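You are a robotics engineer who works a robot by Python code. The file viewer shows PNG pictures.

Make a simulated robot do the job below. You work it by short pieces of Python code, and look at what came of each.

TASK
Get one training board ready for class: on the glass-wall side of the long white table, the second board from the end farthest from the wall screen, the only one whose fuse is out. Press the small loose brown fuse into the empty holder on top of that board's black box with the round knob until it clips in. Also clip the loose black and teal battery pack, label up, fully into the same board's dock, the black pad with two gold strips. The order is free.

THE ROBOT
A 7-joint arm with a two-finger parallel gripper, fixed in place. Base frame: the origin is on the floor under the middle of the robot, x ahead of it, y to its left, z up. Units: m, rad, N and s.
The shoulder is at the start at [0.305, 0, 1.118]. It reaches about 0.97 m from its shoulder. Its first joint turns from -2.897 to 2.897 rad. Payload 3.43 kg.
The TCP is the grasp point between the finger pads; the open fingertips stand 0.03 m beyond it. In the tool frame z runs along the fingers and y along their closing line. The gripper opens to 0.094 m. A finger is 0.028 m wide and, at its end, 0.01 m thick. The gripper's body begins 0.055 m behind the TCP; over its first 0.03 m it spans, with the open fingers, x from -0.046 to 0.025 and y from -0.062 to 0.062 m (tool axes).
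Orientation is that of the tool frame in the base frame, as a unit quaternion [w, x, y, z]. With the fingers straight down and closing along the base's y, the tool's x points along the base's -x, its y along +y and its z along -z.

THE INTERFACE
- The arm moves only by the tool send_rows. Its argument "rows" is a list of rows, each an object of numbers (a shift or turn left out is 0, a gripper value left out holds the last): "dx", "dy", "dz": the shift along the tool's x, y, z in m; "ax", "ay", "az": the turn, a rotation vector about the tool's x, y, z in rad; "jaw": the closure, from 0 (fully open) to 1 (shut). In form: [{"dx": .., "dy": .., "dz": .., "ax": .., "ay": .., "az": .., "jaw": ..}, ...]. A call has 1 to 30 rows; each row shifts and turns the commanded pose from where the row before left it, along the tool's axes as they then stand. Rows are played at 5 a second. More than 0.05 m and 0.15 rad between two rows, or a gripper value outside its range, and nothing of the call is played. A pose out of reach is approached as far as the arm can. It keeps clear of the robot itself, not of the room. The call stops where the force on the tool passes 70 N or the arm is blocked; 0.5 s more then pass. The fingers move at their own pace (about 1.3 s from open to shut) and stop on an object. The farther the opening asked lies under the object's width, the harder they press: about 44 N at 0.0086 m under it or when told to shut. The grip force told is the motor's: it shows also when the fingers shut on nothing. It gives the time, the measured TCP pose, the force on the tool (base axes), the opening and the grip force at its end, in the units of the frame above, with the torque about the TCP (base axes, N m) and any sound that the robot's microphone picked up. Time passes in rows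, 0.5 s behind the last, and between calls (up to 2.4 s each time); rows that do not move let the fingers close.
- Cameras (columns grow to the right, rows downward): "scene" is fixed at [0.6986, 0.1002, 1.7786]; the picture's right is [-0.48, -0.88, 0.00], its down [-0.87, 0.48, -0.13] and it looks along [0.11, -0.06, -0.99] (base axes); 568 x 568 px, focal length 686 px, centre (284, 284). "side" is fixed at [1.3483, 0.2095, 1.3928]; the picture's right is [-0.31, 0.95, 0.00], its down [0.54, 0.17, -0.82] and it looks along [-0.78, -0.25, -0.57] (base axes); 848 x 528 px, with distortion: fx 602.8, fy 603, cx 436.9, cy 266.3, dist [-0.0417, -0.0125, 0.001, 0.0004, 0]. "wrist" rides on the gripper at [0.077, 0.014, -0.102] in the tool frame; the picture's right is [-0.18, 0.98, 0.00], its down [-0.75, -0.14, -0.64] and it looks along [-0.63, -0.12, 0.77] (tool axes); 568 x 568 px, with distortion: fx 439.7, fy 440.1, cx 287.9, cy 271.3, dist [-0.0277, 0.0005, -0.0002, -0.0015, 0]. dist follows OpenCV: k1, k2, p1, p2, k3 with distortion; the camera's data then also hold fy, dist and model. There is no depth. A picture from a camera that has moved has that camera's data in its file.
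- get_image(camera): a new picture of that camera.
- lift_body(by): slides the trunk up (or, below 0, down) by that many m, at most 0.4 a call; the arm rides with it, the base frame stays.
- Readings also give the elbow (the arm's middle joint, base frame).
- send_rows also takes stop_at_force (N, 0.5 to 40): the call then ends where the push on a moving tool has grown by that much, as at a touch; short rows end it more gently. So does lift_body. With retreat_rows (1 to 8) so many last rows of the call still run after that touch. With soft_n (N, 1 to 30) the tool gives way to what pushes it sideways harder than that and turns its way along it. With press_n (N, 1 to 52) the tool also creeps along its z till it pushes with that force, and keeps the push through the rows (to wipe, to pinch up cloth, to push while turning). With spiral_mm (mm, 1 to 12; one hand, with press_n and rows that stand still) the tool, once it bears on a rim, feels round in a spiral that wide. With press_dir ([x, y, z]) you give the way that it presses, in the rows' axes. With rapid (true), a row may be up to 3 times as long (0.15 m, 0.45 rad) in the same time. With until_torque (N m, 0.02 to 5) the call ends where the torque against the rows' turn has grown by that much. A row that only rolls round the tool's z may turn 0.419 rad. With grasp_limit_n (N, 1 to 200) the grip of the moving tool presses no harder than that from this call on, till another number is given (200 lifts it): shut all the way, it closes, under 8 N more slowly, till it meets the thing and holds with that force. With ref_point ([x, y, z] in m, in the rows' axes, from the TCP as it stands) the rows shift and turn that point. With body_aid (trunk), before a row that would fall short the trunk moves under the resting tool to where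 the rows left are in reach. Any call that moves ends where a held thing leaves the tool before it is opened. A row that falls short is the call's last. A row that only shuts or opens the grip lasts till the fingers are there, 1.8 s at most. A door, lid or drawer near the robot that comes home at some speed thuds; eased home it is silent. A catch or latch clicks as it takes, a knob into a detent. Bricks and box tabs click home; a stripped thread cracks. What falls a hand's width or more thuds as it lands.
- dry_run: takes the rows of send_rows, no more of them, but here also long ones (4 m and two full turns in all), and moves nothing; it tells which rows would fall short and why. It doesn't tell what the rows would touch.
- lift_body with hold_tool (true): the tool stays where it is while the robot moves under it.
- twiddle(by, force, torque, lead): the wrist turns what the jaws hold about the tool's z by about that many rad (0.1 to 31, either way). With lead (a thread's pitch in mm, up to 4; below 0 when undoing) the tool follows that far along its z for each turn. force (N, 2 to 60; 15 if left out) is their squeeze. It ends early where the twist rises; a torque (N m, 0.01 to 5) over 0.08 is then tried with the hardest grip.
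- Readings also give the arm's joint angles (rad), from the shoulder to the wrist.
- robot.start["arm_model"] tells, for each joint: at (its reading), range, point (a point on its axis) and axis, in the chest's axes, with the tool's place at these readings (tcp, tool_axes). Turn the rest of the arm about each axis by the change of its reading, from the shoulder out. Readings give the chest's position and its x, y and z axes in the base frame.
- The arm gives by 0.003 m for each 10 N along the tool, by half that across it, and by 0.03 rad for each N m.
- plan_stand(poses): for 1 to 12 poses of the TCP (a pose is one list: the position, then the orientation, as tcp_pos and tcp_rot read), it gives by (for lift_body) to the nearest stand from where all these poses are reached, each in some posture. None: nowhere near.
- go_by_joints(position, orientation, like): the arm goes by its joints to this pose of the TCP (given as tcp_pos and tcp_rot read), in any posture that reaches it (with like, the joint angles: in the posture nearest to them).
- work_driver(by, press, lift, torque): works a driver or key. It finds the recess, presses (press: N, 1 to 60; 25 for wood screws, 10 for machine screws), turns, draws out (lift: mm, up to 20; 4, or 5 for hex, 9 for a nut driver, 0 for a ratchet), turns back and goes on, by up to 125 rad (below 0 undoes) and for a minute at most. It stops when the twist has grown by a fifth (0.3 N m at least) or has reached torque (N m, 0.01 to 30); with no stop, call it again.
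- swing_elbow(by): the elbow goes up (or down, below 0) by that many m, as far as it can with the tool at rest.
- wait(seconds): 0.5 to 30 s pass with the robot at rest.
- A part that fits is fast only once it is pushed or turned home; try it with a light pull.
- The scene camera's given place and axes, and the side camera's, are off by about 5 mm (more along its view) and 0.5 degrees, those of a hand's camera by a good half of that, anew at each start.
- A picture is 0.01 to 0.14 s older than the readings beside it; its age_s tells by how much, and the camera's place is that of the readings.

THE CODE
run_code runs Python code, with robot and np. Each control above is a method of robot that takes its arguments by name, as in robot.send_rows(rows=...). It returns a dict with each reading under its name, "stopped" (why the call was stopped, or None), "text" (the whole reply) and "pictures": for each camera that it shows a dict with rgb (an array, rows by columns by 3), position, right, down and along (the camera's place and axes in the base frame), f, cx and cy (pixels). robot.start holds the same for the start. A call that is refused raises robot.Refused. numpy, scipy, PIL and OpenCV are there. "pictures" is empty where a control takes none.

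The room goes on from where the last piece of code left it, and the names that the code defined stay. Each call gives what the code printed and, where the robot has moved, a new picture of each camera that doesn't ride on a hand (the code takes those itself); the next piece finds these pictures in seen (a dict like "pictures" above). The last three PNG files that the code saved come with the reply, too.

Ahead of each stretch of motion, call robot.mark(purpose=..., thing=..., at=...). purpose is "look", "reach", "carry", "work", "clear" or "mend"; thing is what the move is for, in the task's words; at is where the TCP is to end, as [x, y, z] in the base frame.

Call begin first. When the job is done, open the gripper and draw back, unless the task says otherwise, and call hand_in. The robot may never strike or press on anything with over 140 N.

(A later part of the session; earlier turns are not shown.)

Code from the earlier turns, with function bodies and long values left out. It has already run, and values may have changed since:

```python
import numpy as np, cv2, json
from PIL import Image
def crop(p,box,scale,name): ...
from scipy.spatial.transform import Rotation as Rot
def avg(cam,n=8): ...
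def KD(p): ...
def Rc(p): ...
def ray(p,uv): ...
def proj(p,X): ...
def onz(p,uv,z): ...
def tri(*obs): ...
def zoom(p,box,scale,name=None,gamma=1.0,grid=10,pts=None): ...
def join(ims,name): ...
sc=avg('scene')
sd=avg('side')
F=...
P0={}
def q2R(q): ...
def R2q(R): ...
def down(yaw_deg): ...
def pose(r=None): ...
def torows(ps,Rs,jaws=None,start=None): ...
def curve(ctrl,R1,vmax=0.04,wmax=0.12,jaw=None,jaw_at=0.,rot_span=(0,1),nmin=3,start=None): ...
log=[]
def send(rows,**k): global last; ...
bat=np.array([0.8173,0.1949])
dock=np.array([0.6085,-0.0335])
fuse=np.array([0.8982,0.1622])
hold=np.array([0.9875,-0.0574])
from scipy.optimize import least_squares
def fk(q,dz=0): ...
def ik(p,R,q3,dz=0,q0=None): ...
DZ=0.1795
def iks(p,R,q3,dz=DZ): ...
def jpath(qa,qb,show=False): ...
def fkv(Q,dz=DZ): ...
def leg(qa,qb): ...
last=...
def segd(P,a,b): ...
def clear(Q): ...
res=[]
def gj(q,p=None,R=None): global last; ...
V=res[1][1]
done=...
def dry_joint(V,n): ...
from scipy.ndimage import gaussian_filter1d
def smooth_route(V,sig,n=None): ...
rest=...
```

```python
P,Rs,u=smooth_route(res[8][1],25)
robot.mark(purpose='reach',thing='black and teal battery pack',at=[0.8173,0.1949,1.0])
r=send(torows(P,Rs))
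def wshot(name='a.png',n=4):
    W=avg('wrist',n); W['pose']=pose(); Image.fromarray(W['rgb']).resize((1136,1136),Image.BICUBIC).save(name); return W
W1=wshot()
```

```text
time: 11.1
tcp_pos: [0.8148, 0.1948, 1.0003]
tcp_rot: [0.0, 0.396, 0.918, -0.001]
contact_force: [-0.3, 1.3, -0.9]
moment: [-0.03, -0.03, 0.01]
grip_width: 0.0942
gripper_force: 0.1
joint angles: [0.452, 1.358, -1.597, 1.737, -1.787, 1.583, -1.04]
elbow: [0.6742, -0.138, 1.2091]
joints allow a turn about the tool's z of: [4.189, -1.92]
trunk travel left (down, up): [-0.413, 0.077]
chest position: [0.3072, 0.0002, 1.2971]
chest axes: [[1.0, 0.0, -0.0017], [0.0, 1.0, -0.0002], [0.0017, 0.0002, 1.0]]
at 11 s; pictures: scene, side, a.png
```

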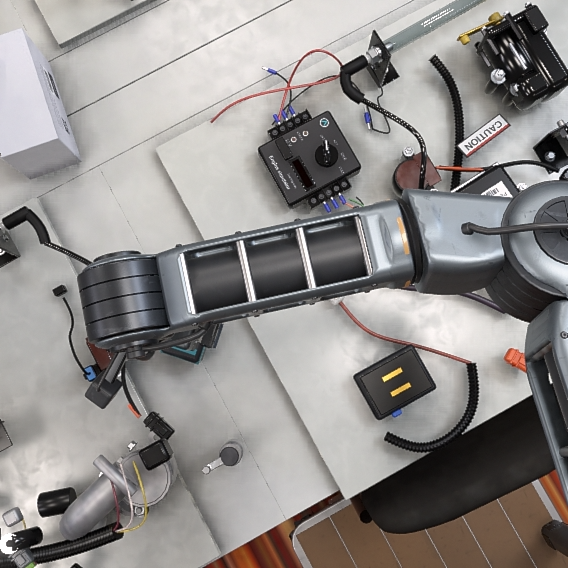

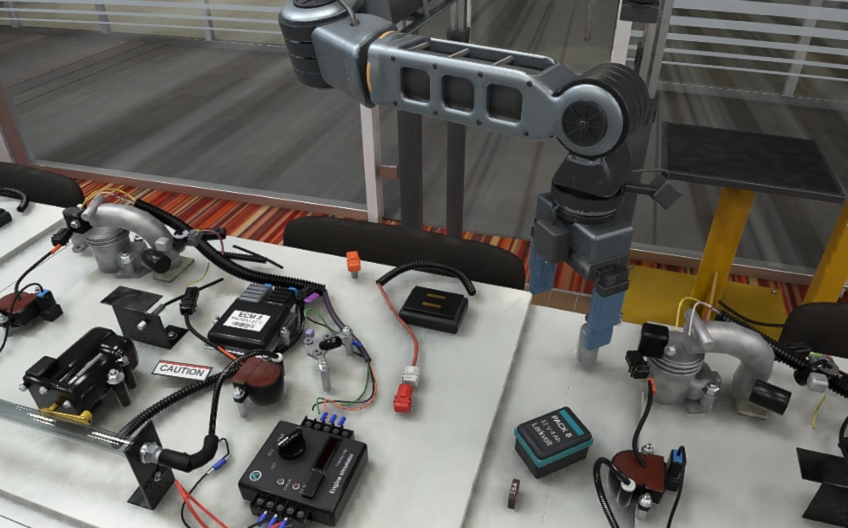

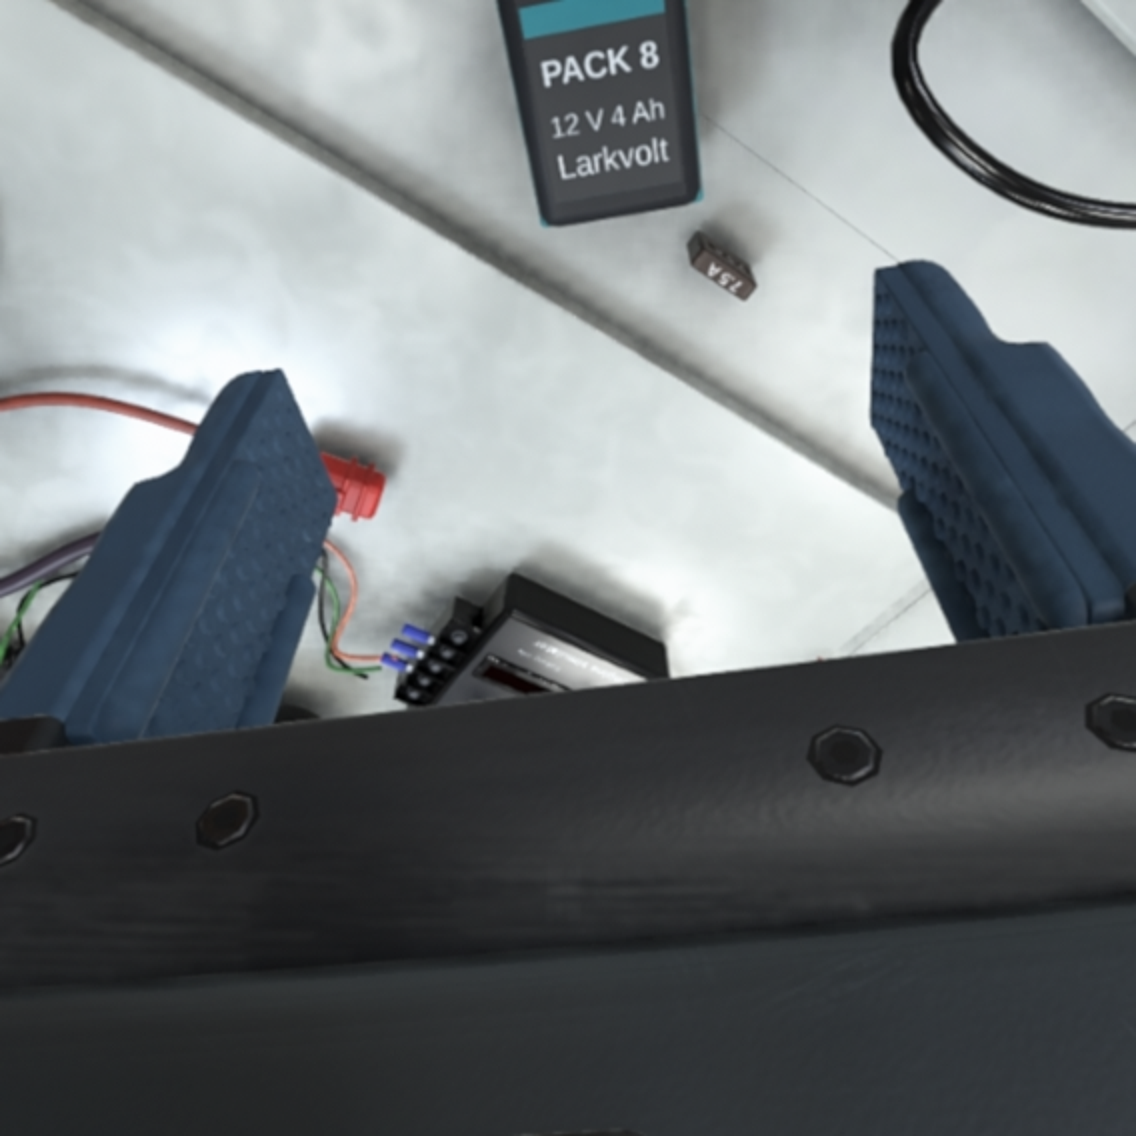

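```python
keys=['b1','b2','tealbar','fusetop','scrB1','scrB5']
pp=proj(W1,[P0[k] for k in keys]);print(dict(zip(keys,pp)))
p,R=pose()
tips=np.array([[sx*.014,sy*.0471,.03] for sx in(1,-1) for sy in (1,-1)])
pt=proj(W1,p+R.apply(tips));print(pt)
zoom(W1,(230,0,400,165),7,'a.png',pts=pp)
join([zoom(W1,(100,170,260,360),6,pts=np.r_[pp,pt],gamma=.7),zoom(W1,(410,110,490,260),6,pts=pt,gamma=.7)],'b.png')
sd1=avg('side'); sd1['pose']=pose()
zoom(sd1,(515,230,640,365),8,'c.png',pts=proj(sd1,p+R.apply(tips)))
```

```text
{'b1': array([339.6421, 110.4747]), 'b2': array([261.861 , 124.8713]), 'tealbar': array([283.6119,  19.7704]), 'fusetop': array([351.4063, 145.2927]), 'scrB1': array([224.6236, 322.4542]), 'scrB5': array([202.8156, 349.6203])}
[[425.1657 142.0031]
 [141.4751 190.8146]
 [424.3618 216.2867]
 [170.5194 255.1911]]
at 11 s; pictures: a.png, b.png, c.png
```

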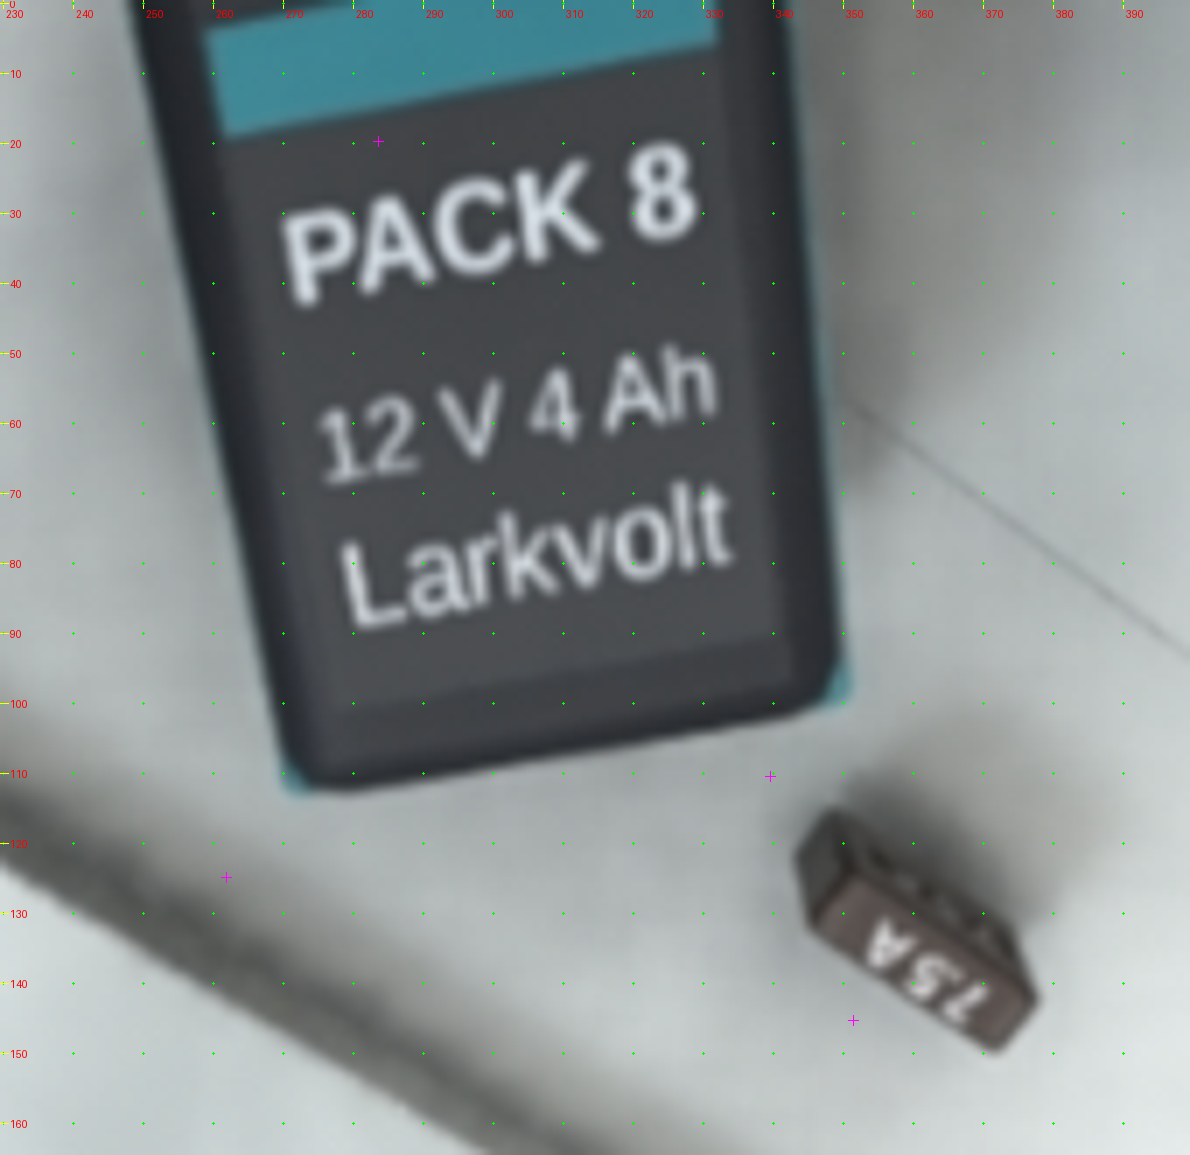

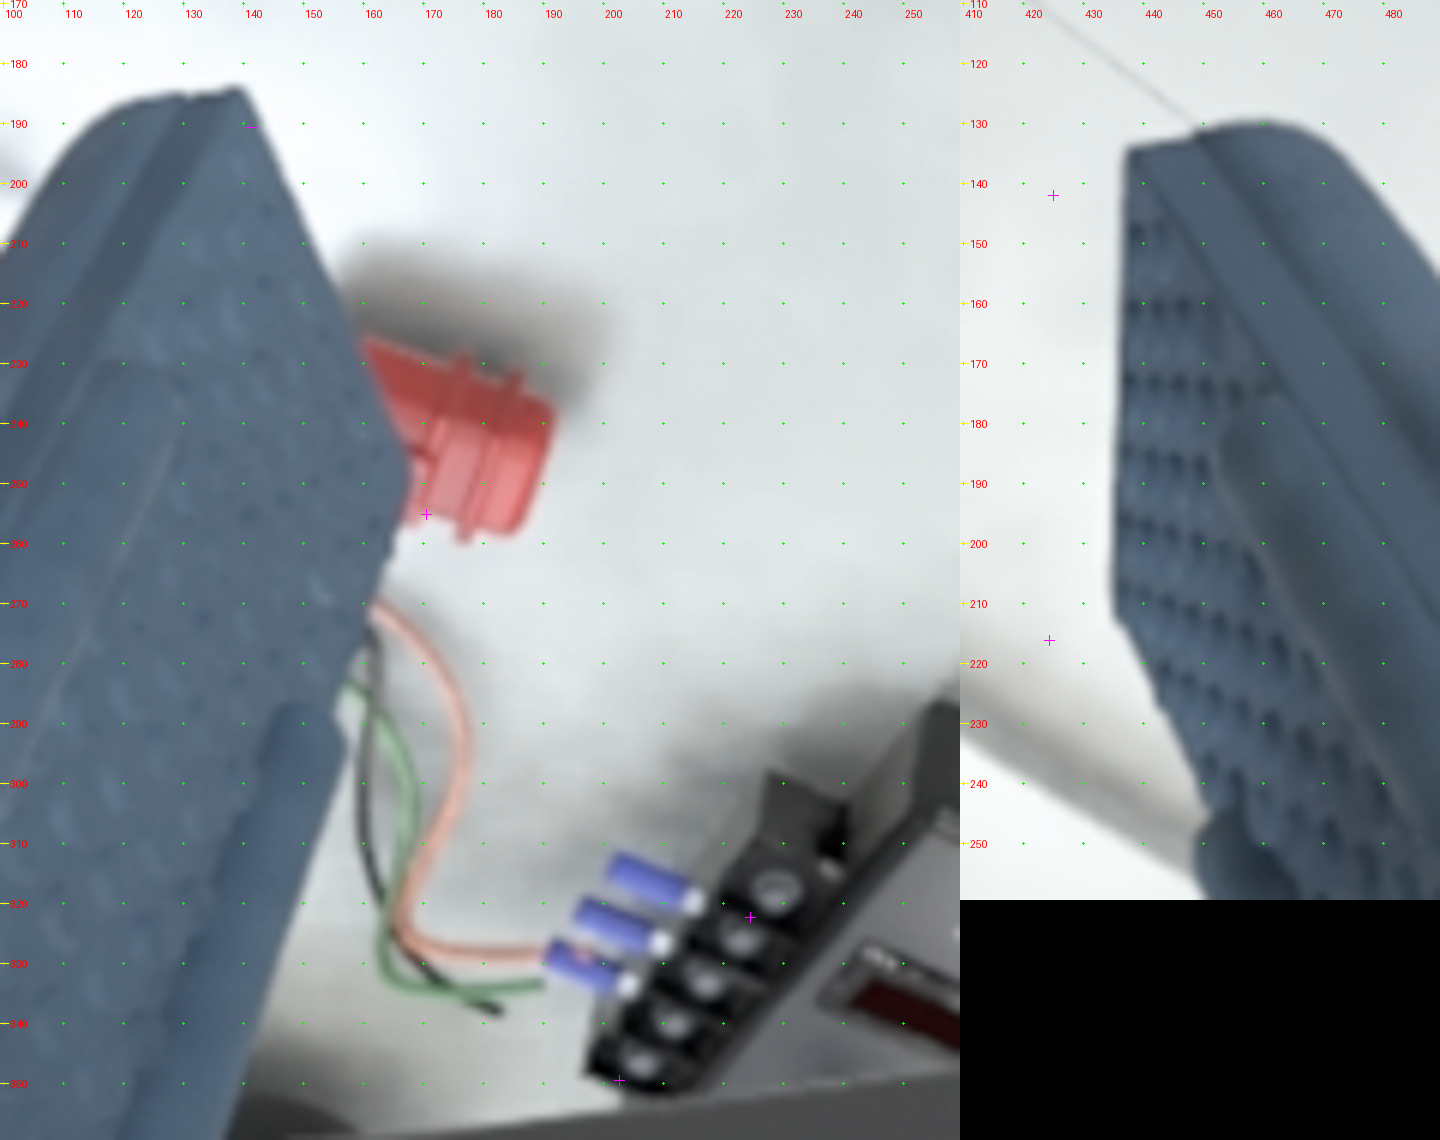

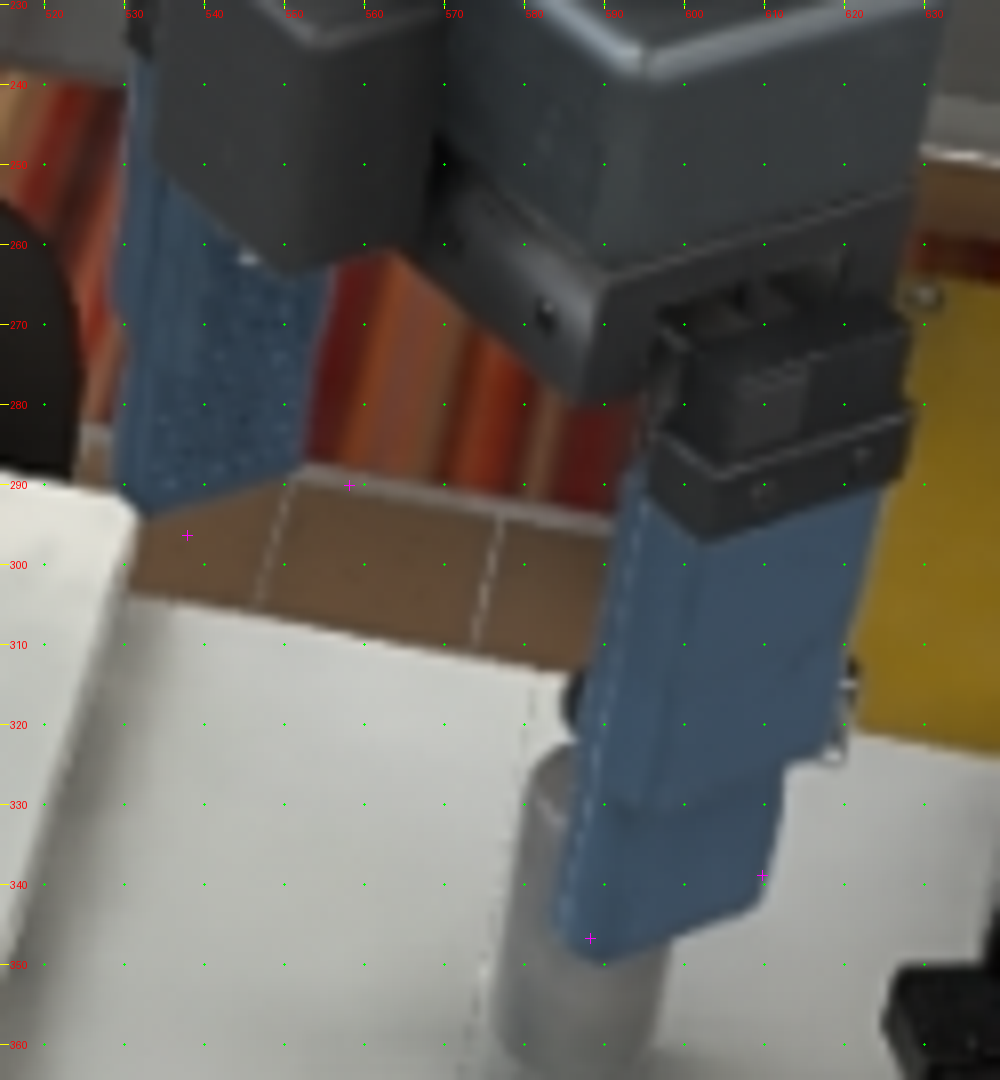

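```python
views={'sc':('scene',sc),'sd':('side',sd),'sd1':('side',sd1),'W1':('wrist',W1)}
obs=[]  # (view, landmark, uv, sigma)
for k,(a,b) in F.items():
    sg=0.35 if k[:3] in('log','led','scr','gol','tea') else 0.8
    obs+= [('sc',k,a,sg),('sd',k,b,sg)]
obs+=[('W1','b1',(351,99.7),1.),('W1','b2',(270,113.6),1.),('W1','fusetop',(361,137.2),.7),('W1','scrB1',(228.8,318),.6),('W1','scrB5',(206.3,346.5),.6),
 ('W1','tb1',(261.6,19.5),.5),('W1','tb2',(332.2,5.7),.5),('W1','tb4',(258.8,4),.5),
 ('sc','tb1',(196.4,349.6),.5),('sc','tb2',(167.2,339.6),.5),('sc','tb3',(165.3,344.8),.5),('sc','tb4',(194.5,355),.5),
 ('sd','tb1',(558.2,410.7),.5),('sd','tb2',(578.6,435.3),.5),('sd','tb3',(584,432.8),.5),('sd','tb4',(563.7,408.4),.5)]
tobs=[('W1',(1,1),.0942,(437.1,133.8),1.),('W1',(1,-1),.0942,(139.8,183.6),1.),('W1',(-1,1),.0942,(434.6,211),1.5),('W1',(-1,-1),.0942,(168.6,248.5),1.5),
 ('sd1',(-1,-1),.0942,(532.5,294.4),.8),('sd1',(1,-1),.0942,(552,287.5),.8),('sd1',(-1,1),.0942,(583.7,345.5),1.)]
CI={'scene':0,'side':1,'wrist':2}
def corr(p,c,dp=None):
    q=dict(p);M=Rc(p);u,_,vt=np.linalg.svd(M);M=u@vt
    pos=np.array(p['position'])+M.T@c[:3];M=Rot.from_rotvec(c[3:]).as_matrix()@M
    if dp is not None:
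        D=Rot.from_rotvec(dp[3:]).as_matrix();t=p['pose'][0];pos=t+dp[:3]+D@(pos-t);M=M@D.T
    q['position']=pos;q['right'],q['down'],q['along']=M;return q
def BA(verbose=True):
    global CAL,LM,FG,VD,VC
    names=sorted({o[1] for o in obs});names=[n for n in names if len({o[0] for o in obs if o[1]==n})>1]
    wv=[v for v in views if views[v][0]=='wrist']
    X0=np.array([tri(*[(views[o[0]][1],o[2]) for o in obs if o[1]==n])[0] for n in names])
    by={v:[o for o in obs if o[0]==v and o[1] in names] for v in views}
    def un(x): return x[:18].reshape(3,6),x[18:21],dict(zip(wv,x[21:21+6*len(wv)].reshape(-1,6))),x[21+6*len(wv):].reshape(-1,3)
    sig=np.array([[.004,.004,.008,.006,.006,.006]]*2+[[.0025,.0025,.004,.004,.004,.004]])
    def f(x,rep=False):
        C,g,vd,X=un(x);r=[(C/sig).ravel(),g/[.0005,.001,.0007]]+[vd[v]/[.0005,.0005,.0005,.0012,.0012,.0012] for v in wv]
        for v,(cam,p) in views.items():
            q=corr(p,C[CI[cam]],vd.get(v))
            if by[v]:
                e=(proj(q,X[[names.index(o[1]) for o in by[v]]])-np.array([o[2] for o in by[v]]));sg=np.array([o[3] for o in by[v]])[:,None];r.append((e/sg).ravel())
                if rep: print(v,'rms',e.std().round(2),[(o[1],k.round(1)) for o,k in zip(by[v],e) if np.abs(k).max()>2*o[3]])
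            for vv,(sx,sy),w,uv,sg in tobs:
                if vv==v:
                    t,R=p['pose'];e=proj(corr(p,C[CI[cam]]),t+R.apply([sx*(.014+g[0]),sy*(w/2+g[1]),.03+g[2]]))[0]-uv;r.append(e/sg)
                    if rep and np.abs(e).max()>1.5*sg: print('  tip',v,sx,sy,e.round(1))
        return np.concatenate(r)
    o=least_squares(f,np.r_[np.zeros(21+6*len(wv)),X0.ravel()],x_scale=.001)
    CAL,FG,VD,X=un(o.x);LM=dict(zip(names,X));sdv=un(np.sqrt(np.diag(np.linalg.inv(o.jac.T@o.jac))))[3]
    VC={v:corr(p,CAL[CI[cam]],VD.get(v)) for v,(cam,p) in views.items()}
    if verbose:
        f(o.x,True);print(CAL,FG)
        for n,s_ in zip(names,sdv):print(n,LM[n],(s_*1000).round(1))
BA()
print('bat',(LM['b2']+LM['b4'])/2,np.degrees(np.arctan2(*(LM['b1']-LM['b4'])[1::-1])),np.degrees(np.arctan2(*(LM['b1']-LM['b2'])[1::-1])))
```

```text
sc rms 0.15 []
sd rms 0.11 []
W1 rms 0.15 []
[[-0.0019  0.0002 -0.0012  0.0015  0.0048 -0.0025]
 [ 0.0028  0.0002 -0.0025  0.002  -0.0042 -0.003 ]
 [-0.0015  0.0016  0.0039  0.0005 -0.0007  0.0045]] [-0.0002  0.0009  0.    ]
b1 [0.8689 0.1916 0.7797] [1.  0.9 2.3]
b2 [0.8257 0.1513 0.7794] [1.  1.  2.4]
b4 [0.8125 0.2518 0.7806] [1.4 1.1 2.7]
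d1 [0.6411 0.0166 0.786 ] [2.  1.8 3.2]
d2 [ 0.6399 -0.0692  0.7856] [2.1 2.3 3.3]
d3 [ 0.5794 -0.068   0.7846] [2.4 2.4 3.5]
d4 [0.5793 0.0161 0.7848] [2.4 1.9 3.4]
fusetop [0.9002 0.1685 0.7595] [1.1 1.  2.4]
gold1 [ 0.6216 -0.0263  0.786 ] [1.9 1.9 2.7]
gold2 [ 0.5976 -0.0262  0.786 ] [2.  1.9 2.8]
h1 [ 1.0048 -0.0447  0.7945] [1.9 2.1 2.7]
h2 [ 1.0048 -0.0574  0.7945] [1.9 2.2 2.7]
h3 [ 0.9726 -0.0578  0.7943] [1.7 2.2 2.7]
h4 [ 0.9729 -0.0454  0.7942] [1.7 2.1 2.6]
led1 [ 0.9945 -0.0913  0.7906] [1.7 2.3 2.2]
led2 [ 0.9948 -0.071   0.7907] [1.7 2.1 2.2]
logo [ 0.9959 -0.1242  0.7885] [1.8 2.5 2.3]
scrA1 [ 1.0207 -0.0531  0.7817] [1.8 2.1 2.3]
scrA5 [ 1.0205 -0.1052  0.7822] [1.9 2.4 2.3]
scrB1 [ 0.9005 -0.0527  0.7818] [1.2 2.  2.2]
scrB5 [ 0.9003 -0.1048  0.7826] [1.3 2.3 2.3]
tb1 [0.7884 0.2026 0.7893] [0.9 0.8 2.2]
tb2 [0.821  0.2329 0.7889] [0.8 0.8 2.1]
tb3 [0.8157 0.2389 0.7897] [1.1 0.9 2.3]
tb4 [0.7826 0.209  0.7894] [0.9 0.8 2.2]
tealbar [0.8019 0.2209 0.7889] [1.  0.8 2.2]
bat [0.8191 0.2016 0.78  ] -46.883757177568405 43.05226508874987
at 11 s; pictures: none, as the robot has not moved
```

```python
bat=np.array([0.8191,0.2016])
robot.mark(purpose='reach',thing='black and teal battery pack',at=[*map(float,bat),0.85])
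rows,ps=curve([[*bat,0.93],[*bat,0.85]],down(-46.9),vmax=0.04)
r=send(rows)
W2=wshot()
sd2=avg('side'); sd2['pose']=pose()
q=corr(W2,CAL[2]);keys=['b1','b2','b4','tb1','tb2','tb3','tb4','fusetop']
pp=proj(q,[LM[k] for k in keys]);print(dict(zip(keys,pp)))
zoom(W2,(190,10,450,310),4.5,'b.png',pts=pp,gamma=.8)
```

```text
time: 12.8
tcp_pos: [0.8185, 0.2047, 0.849]
tcp_rot: [0.0, 0.396, 0.918, 0.0]
contact_force: [-0.9, -0.1, 0.0]
moment: [0.03, 0.0, -0.01]
grip_width: 0.0942
gripper_force: 0.2
joint angles: [0.403, 1.176, -1.758, 1.536, -1.967, 1.386, -1.119]
elbow: [0.6599, -0.1076, 1.136]
joints allow a turn about the tool's z of: [4.712, -1.92]
trunk travel left (down, up): [-0.413, 0.077]
chest position: [0.306, 0.0012, 1.2977]
chest axes: [[1.0, 0.0, -0.0017], [0.0, 1.0, -0.0002], [0.0017, 0.0002, 1.0]]
{'b1': array([368.3844, 224.0665]), 'b2': array([243.68  , 241.5972]), 'b4': array([353.2857,  27.7698]), 'tb1': array([220.8528, 117.7993]), 'tb2': array([341.8429,  96.55  ]), 'tb3': array([340.3519,  74.0436]), 'tb4': array([214.5454,  94.4438]), 'fusetop': array([380.5362, 258.9215])}
at 13 s; pictures: scene, side, a.png, b.png
```

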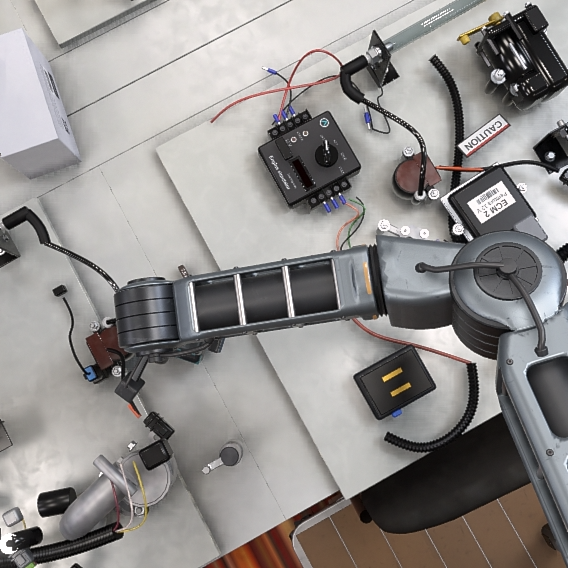

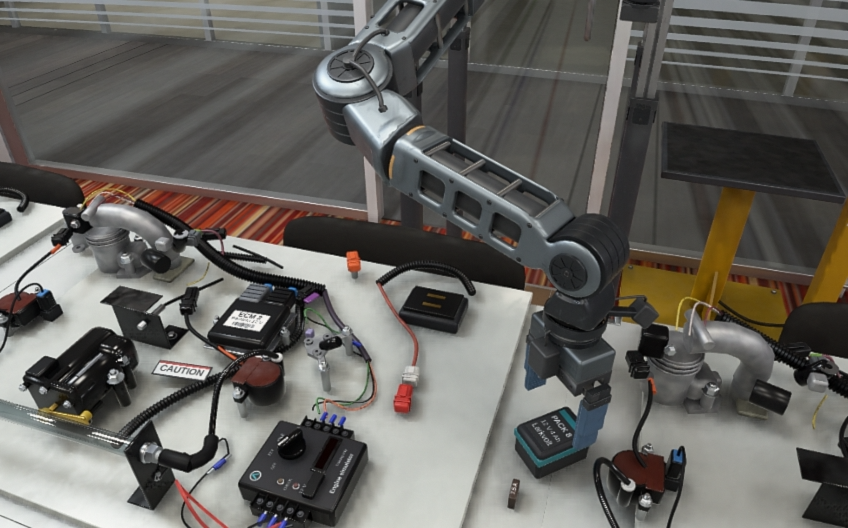

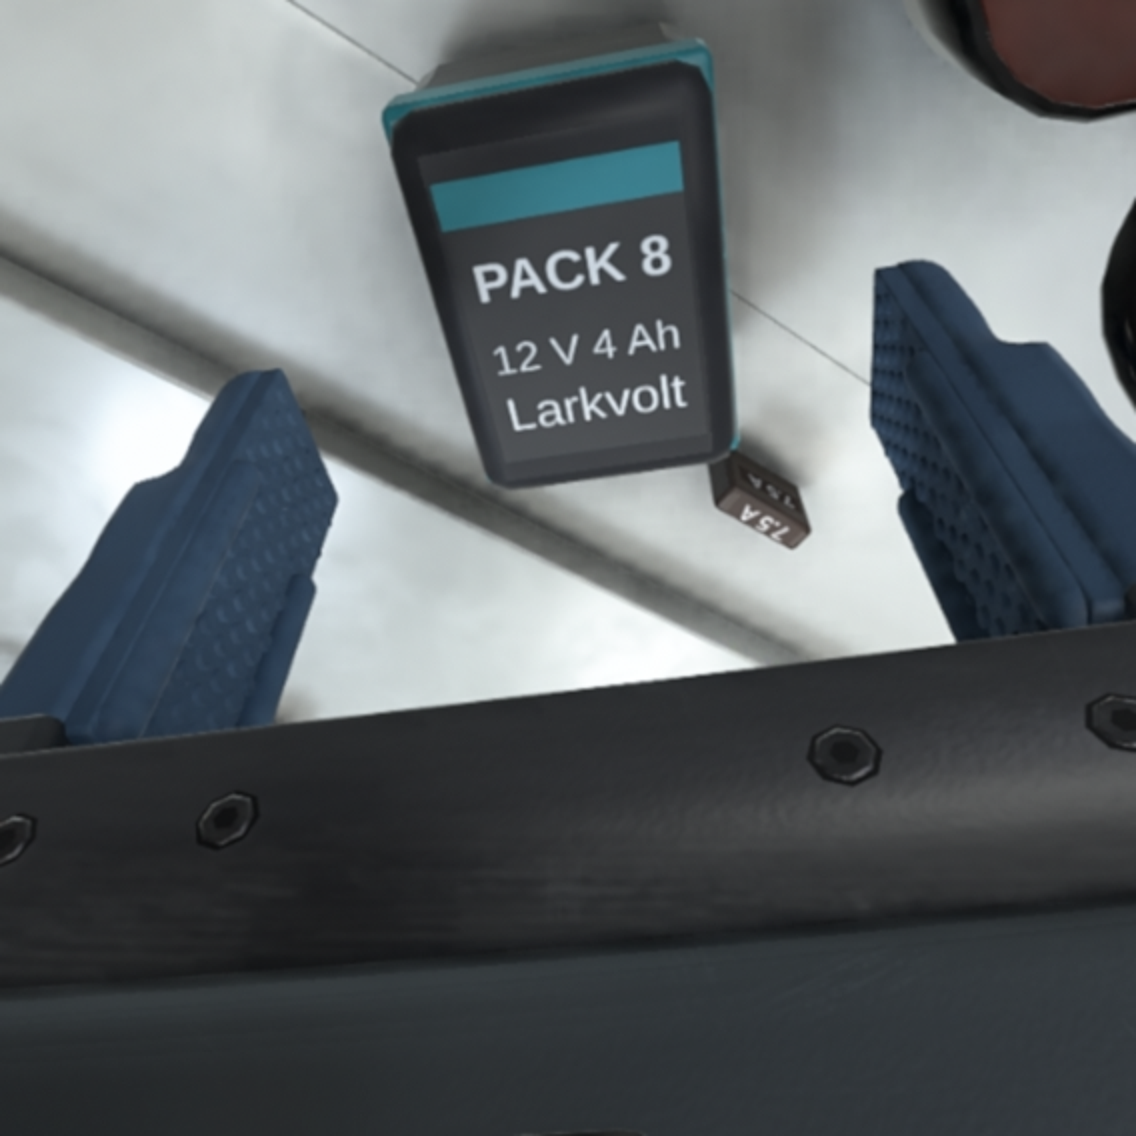

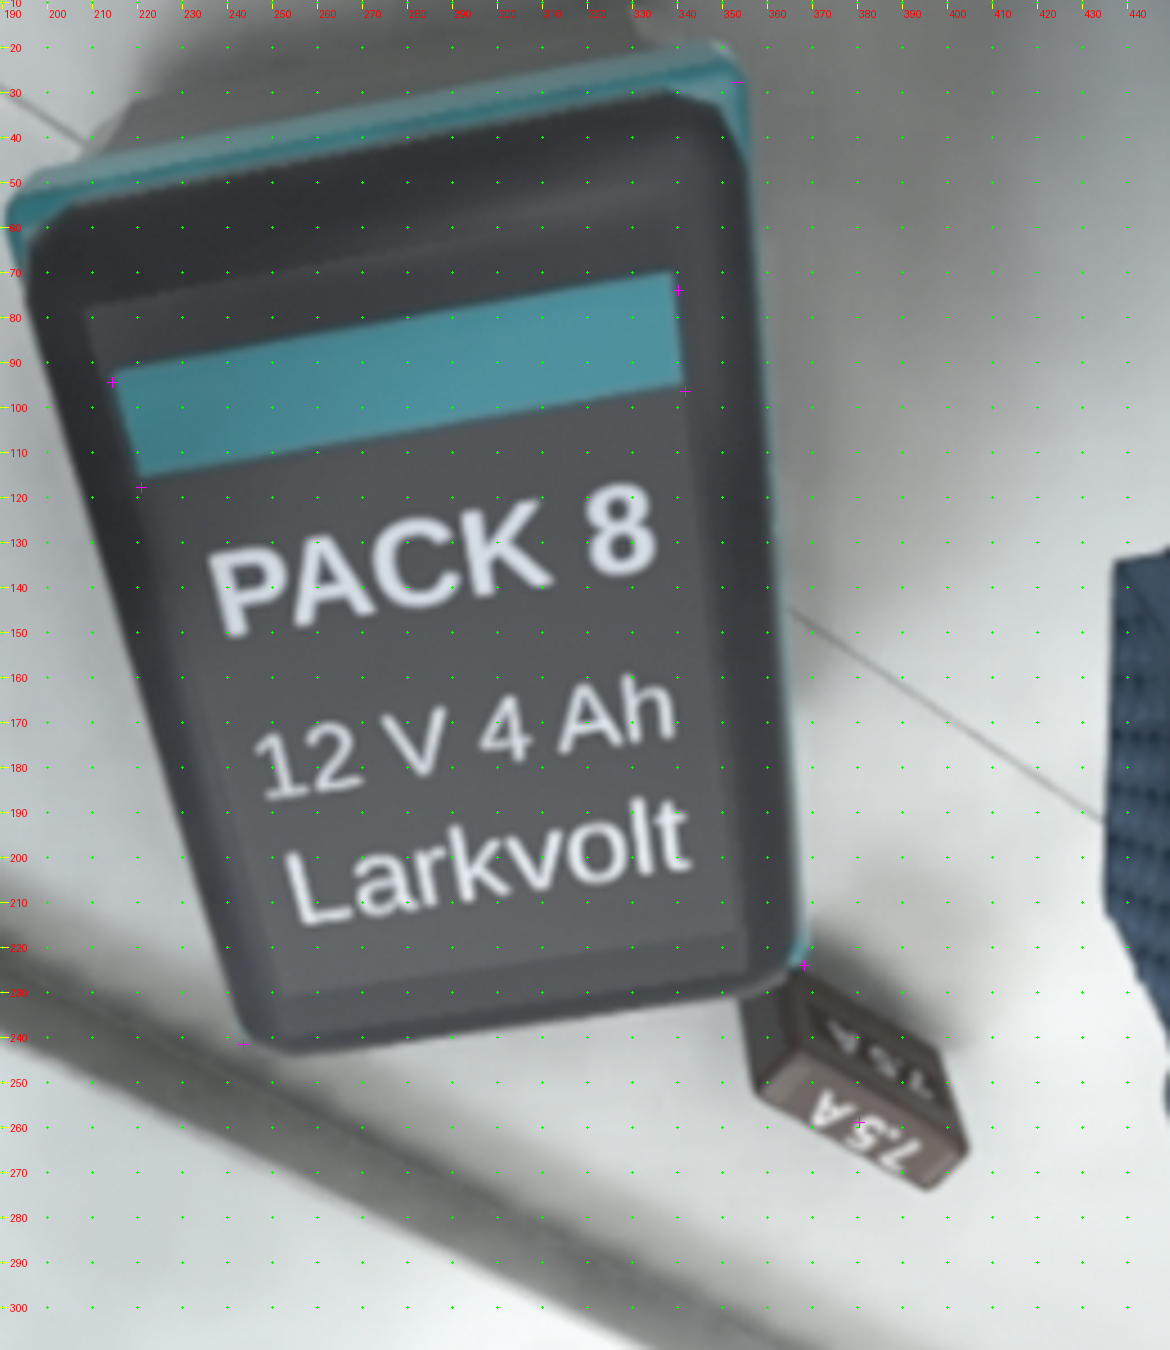

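```python
import inspect
views['W2']=('wrist',W2);views['sd2']=('side',sd2)
obs+=[('W2','tb1',(220.3,115.6),.5),('W2','tb2',(341.4,94.5),.5),('W2','tb3',(339,69.6),.5),('W2','tb4',(214.6,92.3),.5),('W2','fusetop',(380.8,258.8),.8),
('W2','fA+',(366,243.5),.8),('W2','fA-',(357,252.5),.8),('W2','f7+',(405,265.5),.8),('W2','f7-',(396,274.5),.8),('W2','fb7+',(398,242.5),1.),
('W1','fA+',(351,124.3),.8),('W1','fA-',(345,132),.8),('W1','f7+',(378,142.3),.8),('W1','f7-',(371.8,150.2),.8),('W1','fb7+',(373.5,132),1.),
('sd','fb7+',(513.5,508.7),.6),('sd','fA+',(519.5,479.5),.6),('sd','fA-',(512.8,478),.6),('sc','f7+',(177.1,266.3),.6),('sc','f7-',(182.2,263.8),.6)]
def BA(verbose=True,show=None):
    global CAL,LM,FG,VD,VC
    names=sorted({o[1] for o in obs});names=[n for n in names if len({o[0] for o in obs if o[1]==n})>1]
    wv=[v for v in views if views[v][0]=='wrist']
    X0=np.array([tri(*[(views[o[0]][1],o[2]) for o in obs if o[1]==n])[0] for n in names])
    by={v:[o for o in obs if o[0]==v and o[1] in names] for v in views}
    def un(x): return x[:18].reshape(3,6),x[18:21],dict(zip(wv,x[21:21+6*len(wv)].reshape(-1,6))),x[21+6*len(wv):].reshape(-1,3)
    sig=np.array([[.004,.004,.008,.006,.006,.006]]*2+[[.0025,.0025,.004,.004,.004,.004]])
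    def f(x,rep=False):
        C,g,vd,X=un(x);r=[(C/sig).ravel(),g/[.0005,.001,.0007]]+[vd[v]/[.0009,.0009,.0009,.0015,.0015,.0015] for v in wv]
        for v,(cam,p) in views.items():
            q=corr(p,C[CI[cam]],vd.get(v))
            if by[v]:
                e=(proj(q,X[[names.index(o[1]) for o in by[v]]])-np.array([o[2] for o in by[v]]));sg=np.array([o[3] for o in by[v]])[:,None];r.append((e/sg).ravel())
                if rep: print(v,'rms',e.std().round(2),vd.get(v),[(o[1],k.round(1)) for o,k in zip(by[v],e) if np.abs(k).max()>2*o[3]])
            for vv,(sx,sy),w,uv,sg in tobs:
                if vv==v:
                    t,R=p['pose']
                    if cam=='side' and 'W'+v[2:] in vd: t=t+vd['W'+v[2:]][:3]
                    e=proj(corr(p,C[CI[cam]]),t+R.apply([sx*(.014+g[0]),sy*(w/2+g[1]),.03+g[2]]))[0]-uv;r.append(e/sg)
                    if rep and np.abs(e).max()>1.5*sg: print('  tip',v,sx,sy,e.round(1))
        return np.concatenate(r)
    o=least_squares(f,np.r_[np.zeros(21+6*len(wv)),X0.ravel()],x_scale=.001)
    CAL,FG,VD,X=un(o.x);LM=dict(zip(names,X));sdv=un(np.sqrt(np.diag(np.linalg.inv(o.jac.T@o.jac))))[3]
    VC={v:corr(p,CAL[CI[cam]],VD.get(v)) for v,(cam,p) in views.items()}
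    if verbose:
        f(o.x,True);print(CAL,FG)
        for n,s_ in zip(names,sdv):
            if show is None or n.startswith(show): print(n,LM[n],(s_*1000).round(1))
BA(show=('b','f','t','g','h'))
zt=np.mean([LM['tb%d'%i][2] for i in (1,2,3,4)])
top=np.array([onz(VC['W2'],u,zt) for u in ((207.8,78),(341.8,53.5),(356,224.8),(252.5,239.5))]);print(top,top.mean(0))
print('bat',(LM['b2']+LM['b4'])/2, 'tcp est',pose()[0]+VD['W2'][:3])
print('fk',fk(np.array(last['joint angles']),DZ)[0],fk(np.array(log[-2]['joint angles']),DZ)[0])
```

```text
sc rms 0.17 None []
sd rms 0.12 None []
W1 rms 0.18 [-0.0002  0.0001  0.0001 -0.     -0.0001  0.    ] []
W2 rms 0.13 [ 0.0002 -0.0003 -0.0001  0.0001  0.0003  0.0001] []
[[-0.0019  0.0005 -0.001   0.0018  0.0048 -0.0022]
 [ 0.003  -0.0001 -0.0019  0.0025 -0.0043 -0.0026]
 [-0.0014  0.0017  0.0041 -0.0007 -0.0002  0.0047]] [-0.0002  0.0008  0.    ]
b1 [0.8685 0.1919 0.7796] [1. 1. 2.]
b2 [0.8254 0.1516 0.7793] [1.  1.1 2.1]
b4 [0.812  0.2521 0.7803] [1.3 1.1 2.4]
f7+ [0.9139 0.1728 0.7604] [1.3 1.1 2.1]
f7- [0.9143 0.1648 0.7599] [1.2 1.1 2.1]
fA+ [0.8861 0.1728 0.7607] [1.  1.  1.7]
fA- [0.8862 0.165  0.7601] [1.  1.  1.7]
fb7+ [0.9136 0.1729 0.7394] [1.1 1.  1.9]
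fusetop [0.8999 0.1688 0.7598] [1.  1.  1.8]
gold1 [ 0.6212 -0.0261  0.7856] [1.5 1.7 2.3]
gold2 [ 0.5972 -0.026   0.7855] [1.7 1.7 2.4]
h1 [ 1.0045 -0.0444  0.7943] [1.7 1.9 2.4]
h2 [ 1.0044 -0.0571  0.7942] [1.7 2.  2.4]
h3 [ 0.9722 -0.0574  0.794 ] [1.6 2.  2.4]
h4 [ 0.9725 -0.0451  0.7939] [1.6 1.9 2.4]
tb1 [0.788  0.2028 0.789 ] [0.8 0.8 1.7]
tb2 [0.8206 0.233  0.7888] [0.8 0.8 1.7]
tb3 [0.8148 0.2393 0.7888] [0.8 0.8 1.7]
tb4 [0.7824 0.2092 0.7892] [0.8 0.8 1.7]
tealbar [0.8014 0.2211 0.7886] [0.9 0.9 1.8]
[[0.7782 0.2123 0.789 ]
 [0.8124 0.244  0.789 ]
 [0.8595 0.1923 0.789 ]
 [0.8258 0.1609 0.789 ]] [0.819  0.2023 0.789 ]
bat [0.8187 0.2018 0.7798] tcp est [0.8187 0.2044 0.8489]
fk [0.8183 0.202  0.8515] [0.8142 0.1939 1.0031]
at 13 s; pictures: none, as the robot has not moved
```

```python
mount=np.array([0.077,0.014,-0.102])
for W,(p,R) in ((W1,W1['pose']),(W2,W2['pose']),(robot.start['pictures']['wrist'],pose(robot.start))):
    print(p,W['position']-R.apply(mount),R.inv().apply(W['position']-p)); print(Rc(W)@R.as_matrix())
print([robot.get_image(camera='wrist')['pictures']['wrist']['position'] for _ in range(3)])
```

```text
[0.8148 0.1948 1.0003] [0.815  0.1962 0.9995] [ 0.0779  0.0151 -0.1012]
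[[-0.1841  0.9829 -0.0009]
 [-0.7538 -0.1417 -0.6415]
 [-0.6307 -0.1174  0.767 ]]
[0.8185 0.2047 0.849 ] [0.8186 0.2053 0.8485] [ 0.0774  0.0144 -0.1015]
[[-0.1844  0.9829  0.0015]
 [-0.7529 -0.1402 -0.6429]
 [-0.6317 -0.1197  0.7659]]
[ 0.4618 -0.3517  1.1058] [ 0.4636 -0.3497  1.1051] [ 0.0752  0.016  -0.1013]
[[-0.1831  0.9831 -0.0008]
 [-0.7539 -0.141  -0.6417]
 [-0.6309 -0.1169  0.767 ]]
[array([0.7759, 0.2709, 0.9505]), array([0.7759, 0.2709, 0.9505]), array([0.7759, 0.2709, 0.9505])]
at 13 s; pictures: none, as the robot has not moved
```

```python
bat=np.array([0.8189,0.2021])
robot.mark(purpose='reach',thing='black and teal battery pack',at=[*map(float,bat),0.787])
rows,ps=curve([[*bat,0.82],[*bat,0.787]],down(-46.9),vmax=0.02,jaw=0.12)
r=send(rows+[{'jaw':1.0}])
W3=wshot()
```

```text
time: 15.2
tcp_pos: [0.8205, 0.199, 0.7874]
tcp_rot: [-0.002, 0.4, 0.916, -0.001]
contact_force: [0.3, 1.0, 2.1]
moment: [-0.21, -0.02, 0.04]
grip_width: 0.0623
gripper_force: 44.0
joint angles: [0.38, 1.096, -1.794, 1.414, -2.021, 1.302, -1.169]
elbow: [0.6466, -0.0972, 1.1079]
joints allow a turn about the tool's z of: [4.712, -1.92]
trunk travel left (down, up): [-0.413, 0.077]
chest position: [0.3059, 0.0012, 1.2976]
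chest axes: [[1.0, 0.0, -0.0016], [0.0, 1.0, -0.0002], [0.0016, 0.0002, 1.0]]
at 15 s; pictures: scene, side, a.png
```

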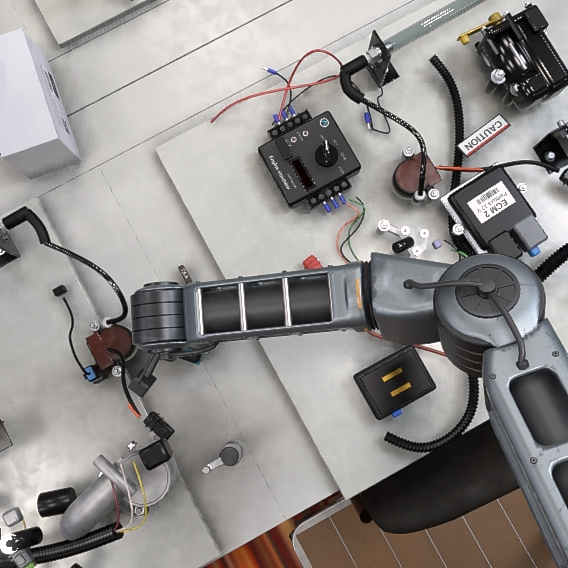

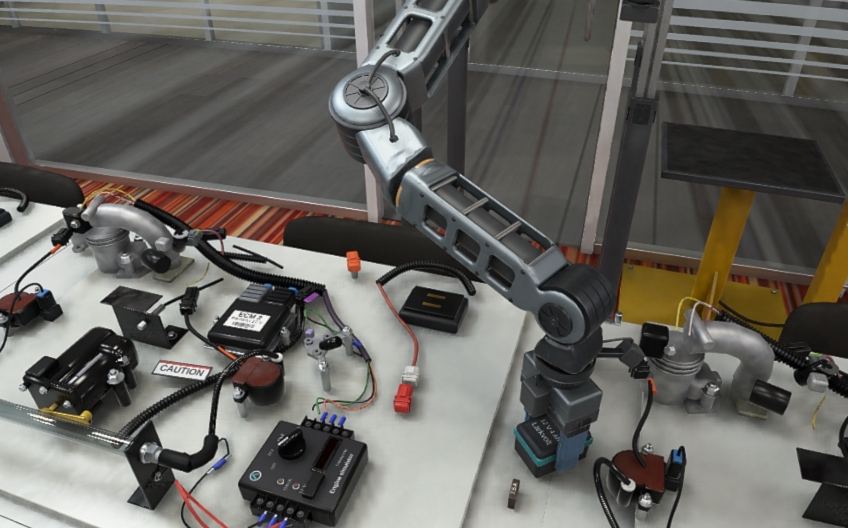

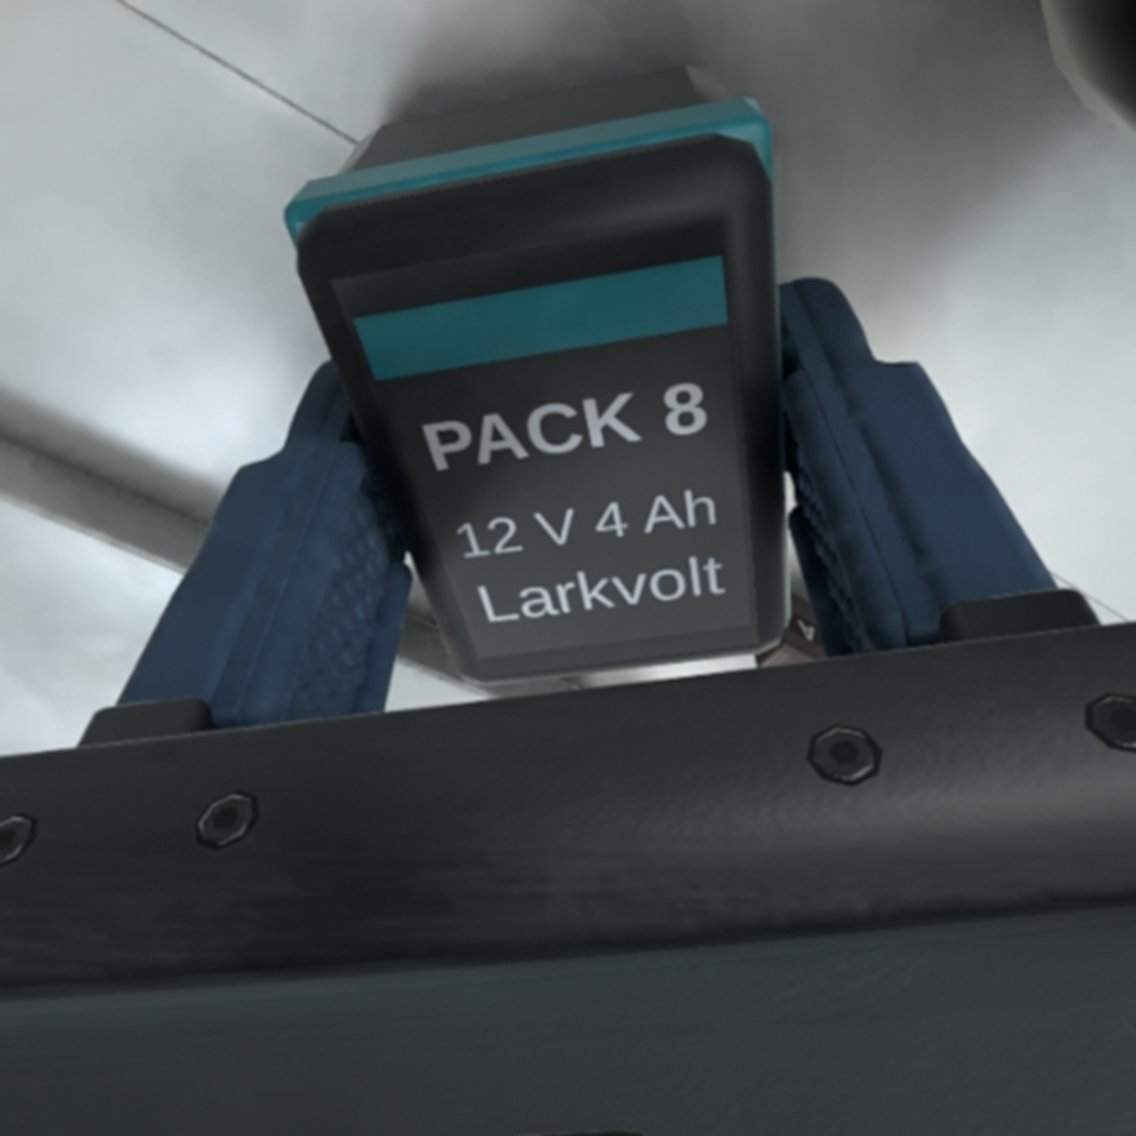

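```python
def toolcam(W):
    q=dict(W); Ms=[];ts=[]
    M=np.array([[-0.1839,0.9830,0.],[-0.7535,-0.141,-0.642],[-0.6311,-0.118,0.7666]])
    q['position']=mount.copy();q['right'],q['down'],q['along']=M
    return corr(q,CAL[2])
TC=toolcam(W3)
Bc=np.array([0.8189,0.2021,0.789]);Rb=down(-46.9)
model=Rb.inv().apply(np.array([LM['tb%d'%i] for i in (1,2,3,4)]+list(top))-Bc)
uv=(np.array([(376,381),(727,321),(722,255),(353,320),(331,280),(728,214),(757,643),(479,677)])-.5)/2
o=least_squares(lambda x:np.r_[(proj(TC,Rot.from_rotvec(x[3:]).apply(model)+x[:3])-uv).ravel(),x[3:]/.005],np.zeros(6));print(o.x,o.fun.round(1))
boff=o.x[:3]
dock=np.array([0.6092,-0.0260])
tgt=np.r_[dock,0]-down(-90).apply([boff[0],boff[1],0]);tgt[2]=0.855;print(tgt)
cmd=(np.array([0.8203,0.1992,0.788]),down(-47.05))
rows,ps=curve([[0.8203,0.1992,0.90],[0.80,0.18,0.90],[tgt[0],tgt[1],0.93],tgt],down(-90),vmax=0.04,rot_span=(.15,.9),start=cmd)
print(ps);print(robot.dry_run(rows=rows)['text'])
```

```text
[ 0.0017 -0.0014 -0.0015 -0.0004 -0.002  -0.0021] [-0.7 -0.  -0.3  1.1 -0.6  0.4  0.3 -0.   0.3  0.6  1.2 -1.6 -0.4 -0.3
 -0.2 -0.3 -0.1 -0.4 -0.4]
[ 0.6106 -0.0277  0.855 ]
[[ 0.8202  0.1991  0.7994]
 [ 0.8193  0.1982  0.8186]
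 [ 0.8154  0.1942  0.8435]
 [ 0.8033  0.1814  0.8686]
 [ 0.7827  0.1594  0.8855]
 [ 0.7581  0.1329  0.8951]
 [ 0.7321  0.1048  0.9001]
 [ 0.7059  0.0763  0.9019]
 [ 0.6806  0.0488  0.9009]
 [ 0.6573  0.0233  0.8971]
 [ 0.6369  0.0011  0.8903]
 [ 0.6212 -0.0161  0.8798]
 [ 0.6123 -0.0258  0.866 ]
 [ 0.6106 -0.0277  0.855 ]]
every row is in reach
at 15 s; pictures: scene, side
```

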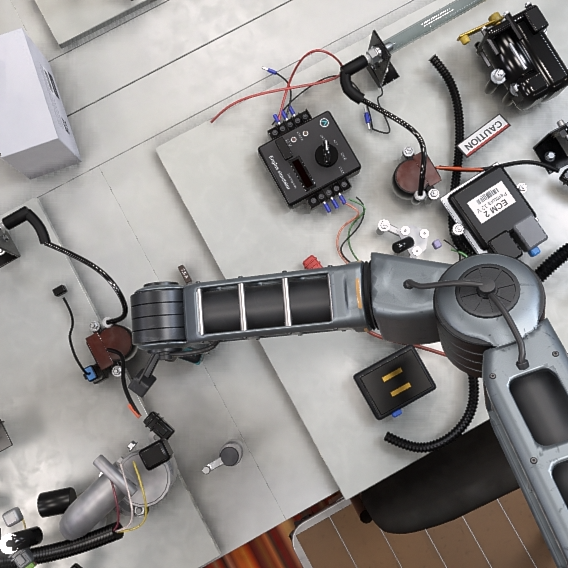

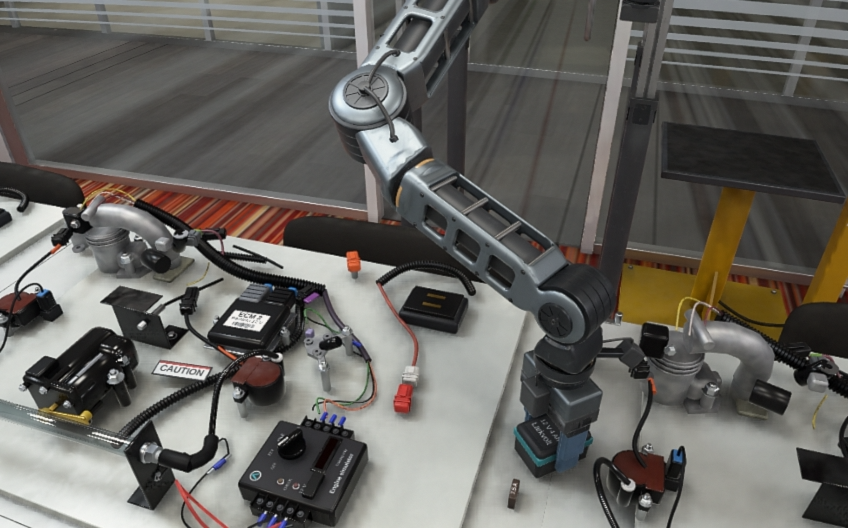

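```python
tgt=np.array([0.6098,-0.0279,0.858])
rows,ps=curve([[0.8203,0.1992,0.90],[0.80,0.18,0.90],[tgt[0],tgt[1],0.93],tgt],down(-90),vmax=0.04,rot_span=(.15,.9),start=cmd)
robot.mark(purpose='carry',thing='black and teal battery pack',at=[float(v) for v in tgt])
r=send(rows); cmd=(tgt.copy(),down(-90))
W4=wshot(); sd4=avg('side'); sd4['pose']=pose()
print(W4['position']-pose()[1].apply(mount))
D=[LM['d%d'%i] for i in (1,2,3,4)]
zoom(W4,(60,0,480,360),3,'a.png',gamma=.6,grid=20,pts=proj(corr(W4,CAL[2]),D))
zoom(sd4,(380,210,490,345),8,'b.png',gamma=.6,pts=proj(corr(sd4,CAL[1]),D))
```

```text
time: 19.2
tcp_pos: [0.6083, -0.0254, 0.8594]
tcp_rot: [0.001, 0.707, 0.707, 0.002]
contact_force: [-0.2, 0.3, -2.9]
moment: [0.03, 0.02, 0.01]
grip_width: 0.0623
gripper_force: 44.1
joint angles: [1.295, 1.159, -2.112, 2.307, -2.239, 1.487, -0.414]
elbow: [0.4348, -0.343, 1.1205]
joints allow a turn about the tool's z of: [4.014, -3.142]
trunk travel left (down, up): [-0.413, 0.077]
chest position: [0.307, -0.0007, 1.2984]
chest axes: [[1.0, 0.0, -0.0014], [0.0, 1.0, 0.0004], [0.0014, -0.0004, 1.0]]
[ 0.6097 -0.0261  0.8591]
at 19 s; pictures: scene, side, a.png, b.png
```

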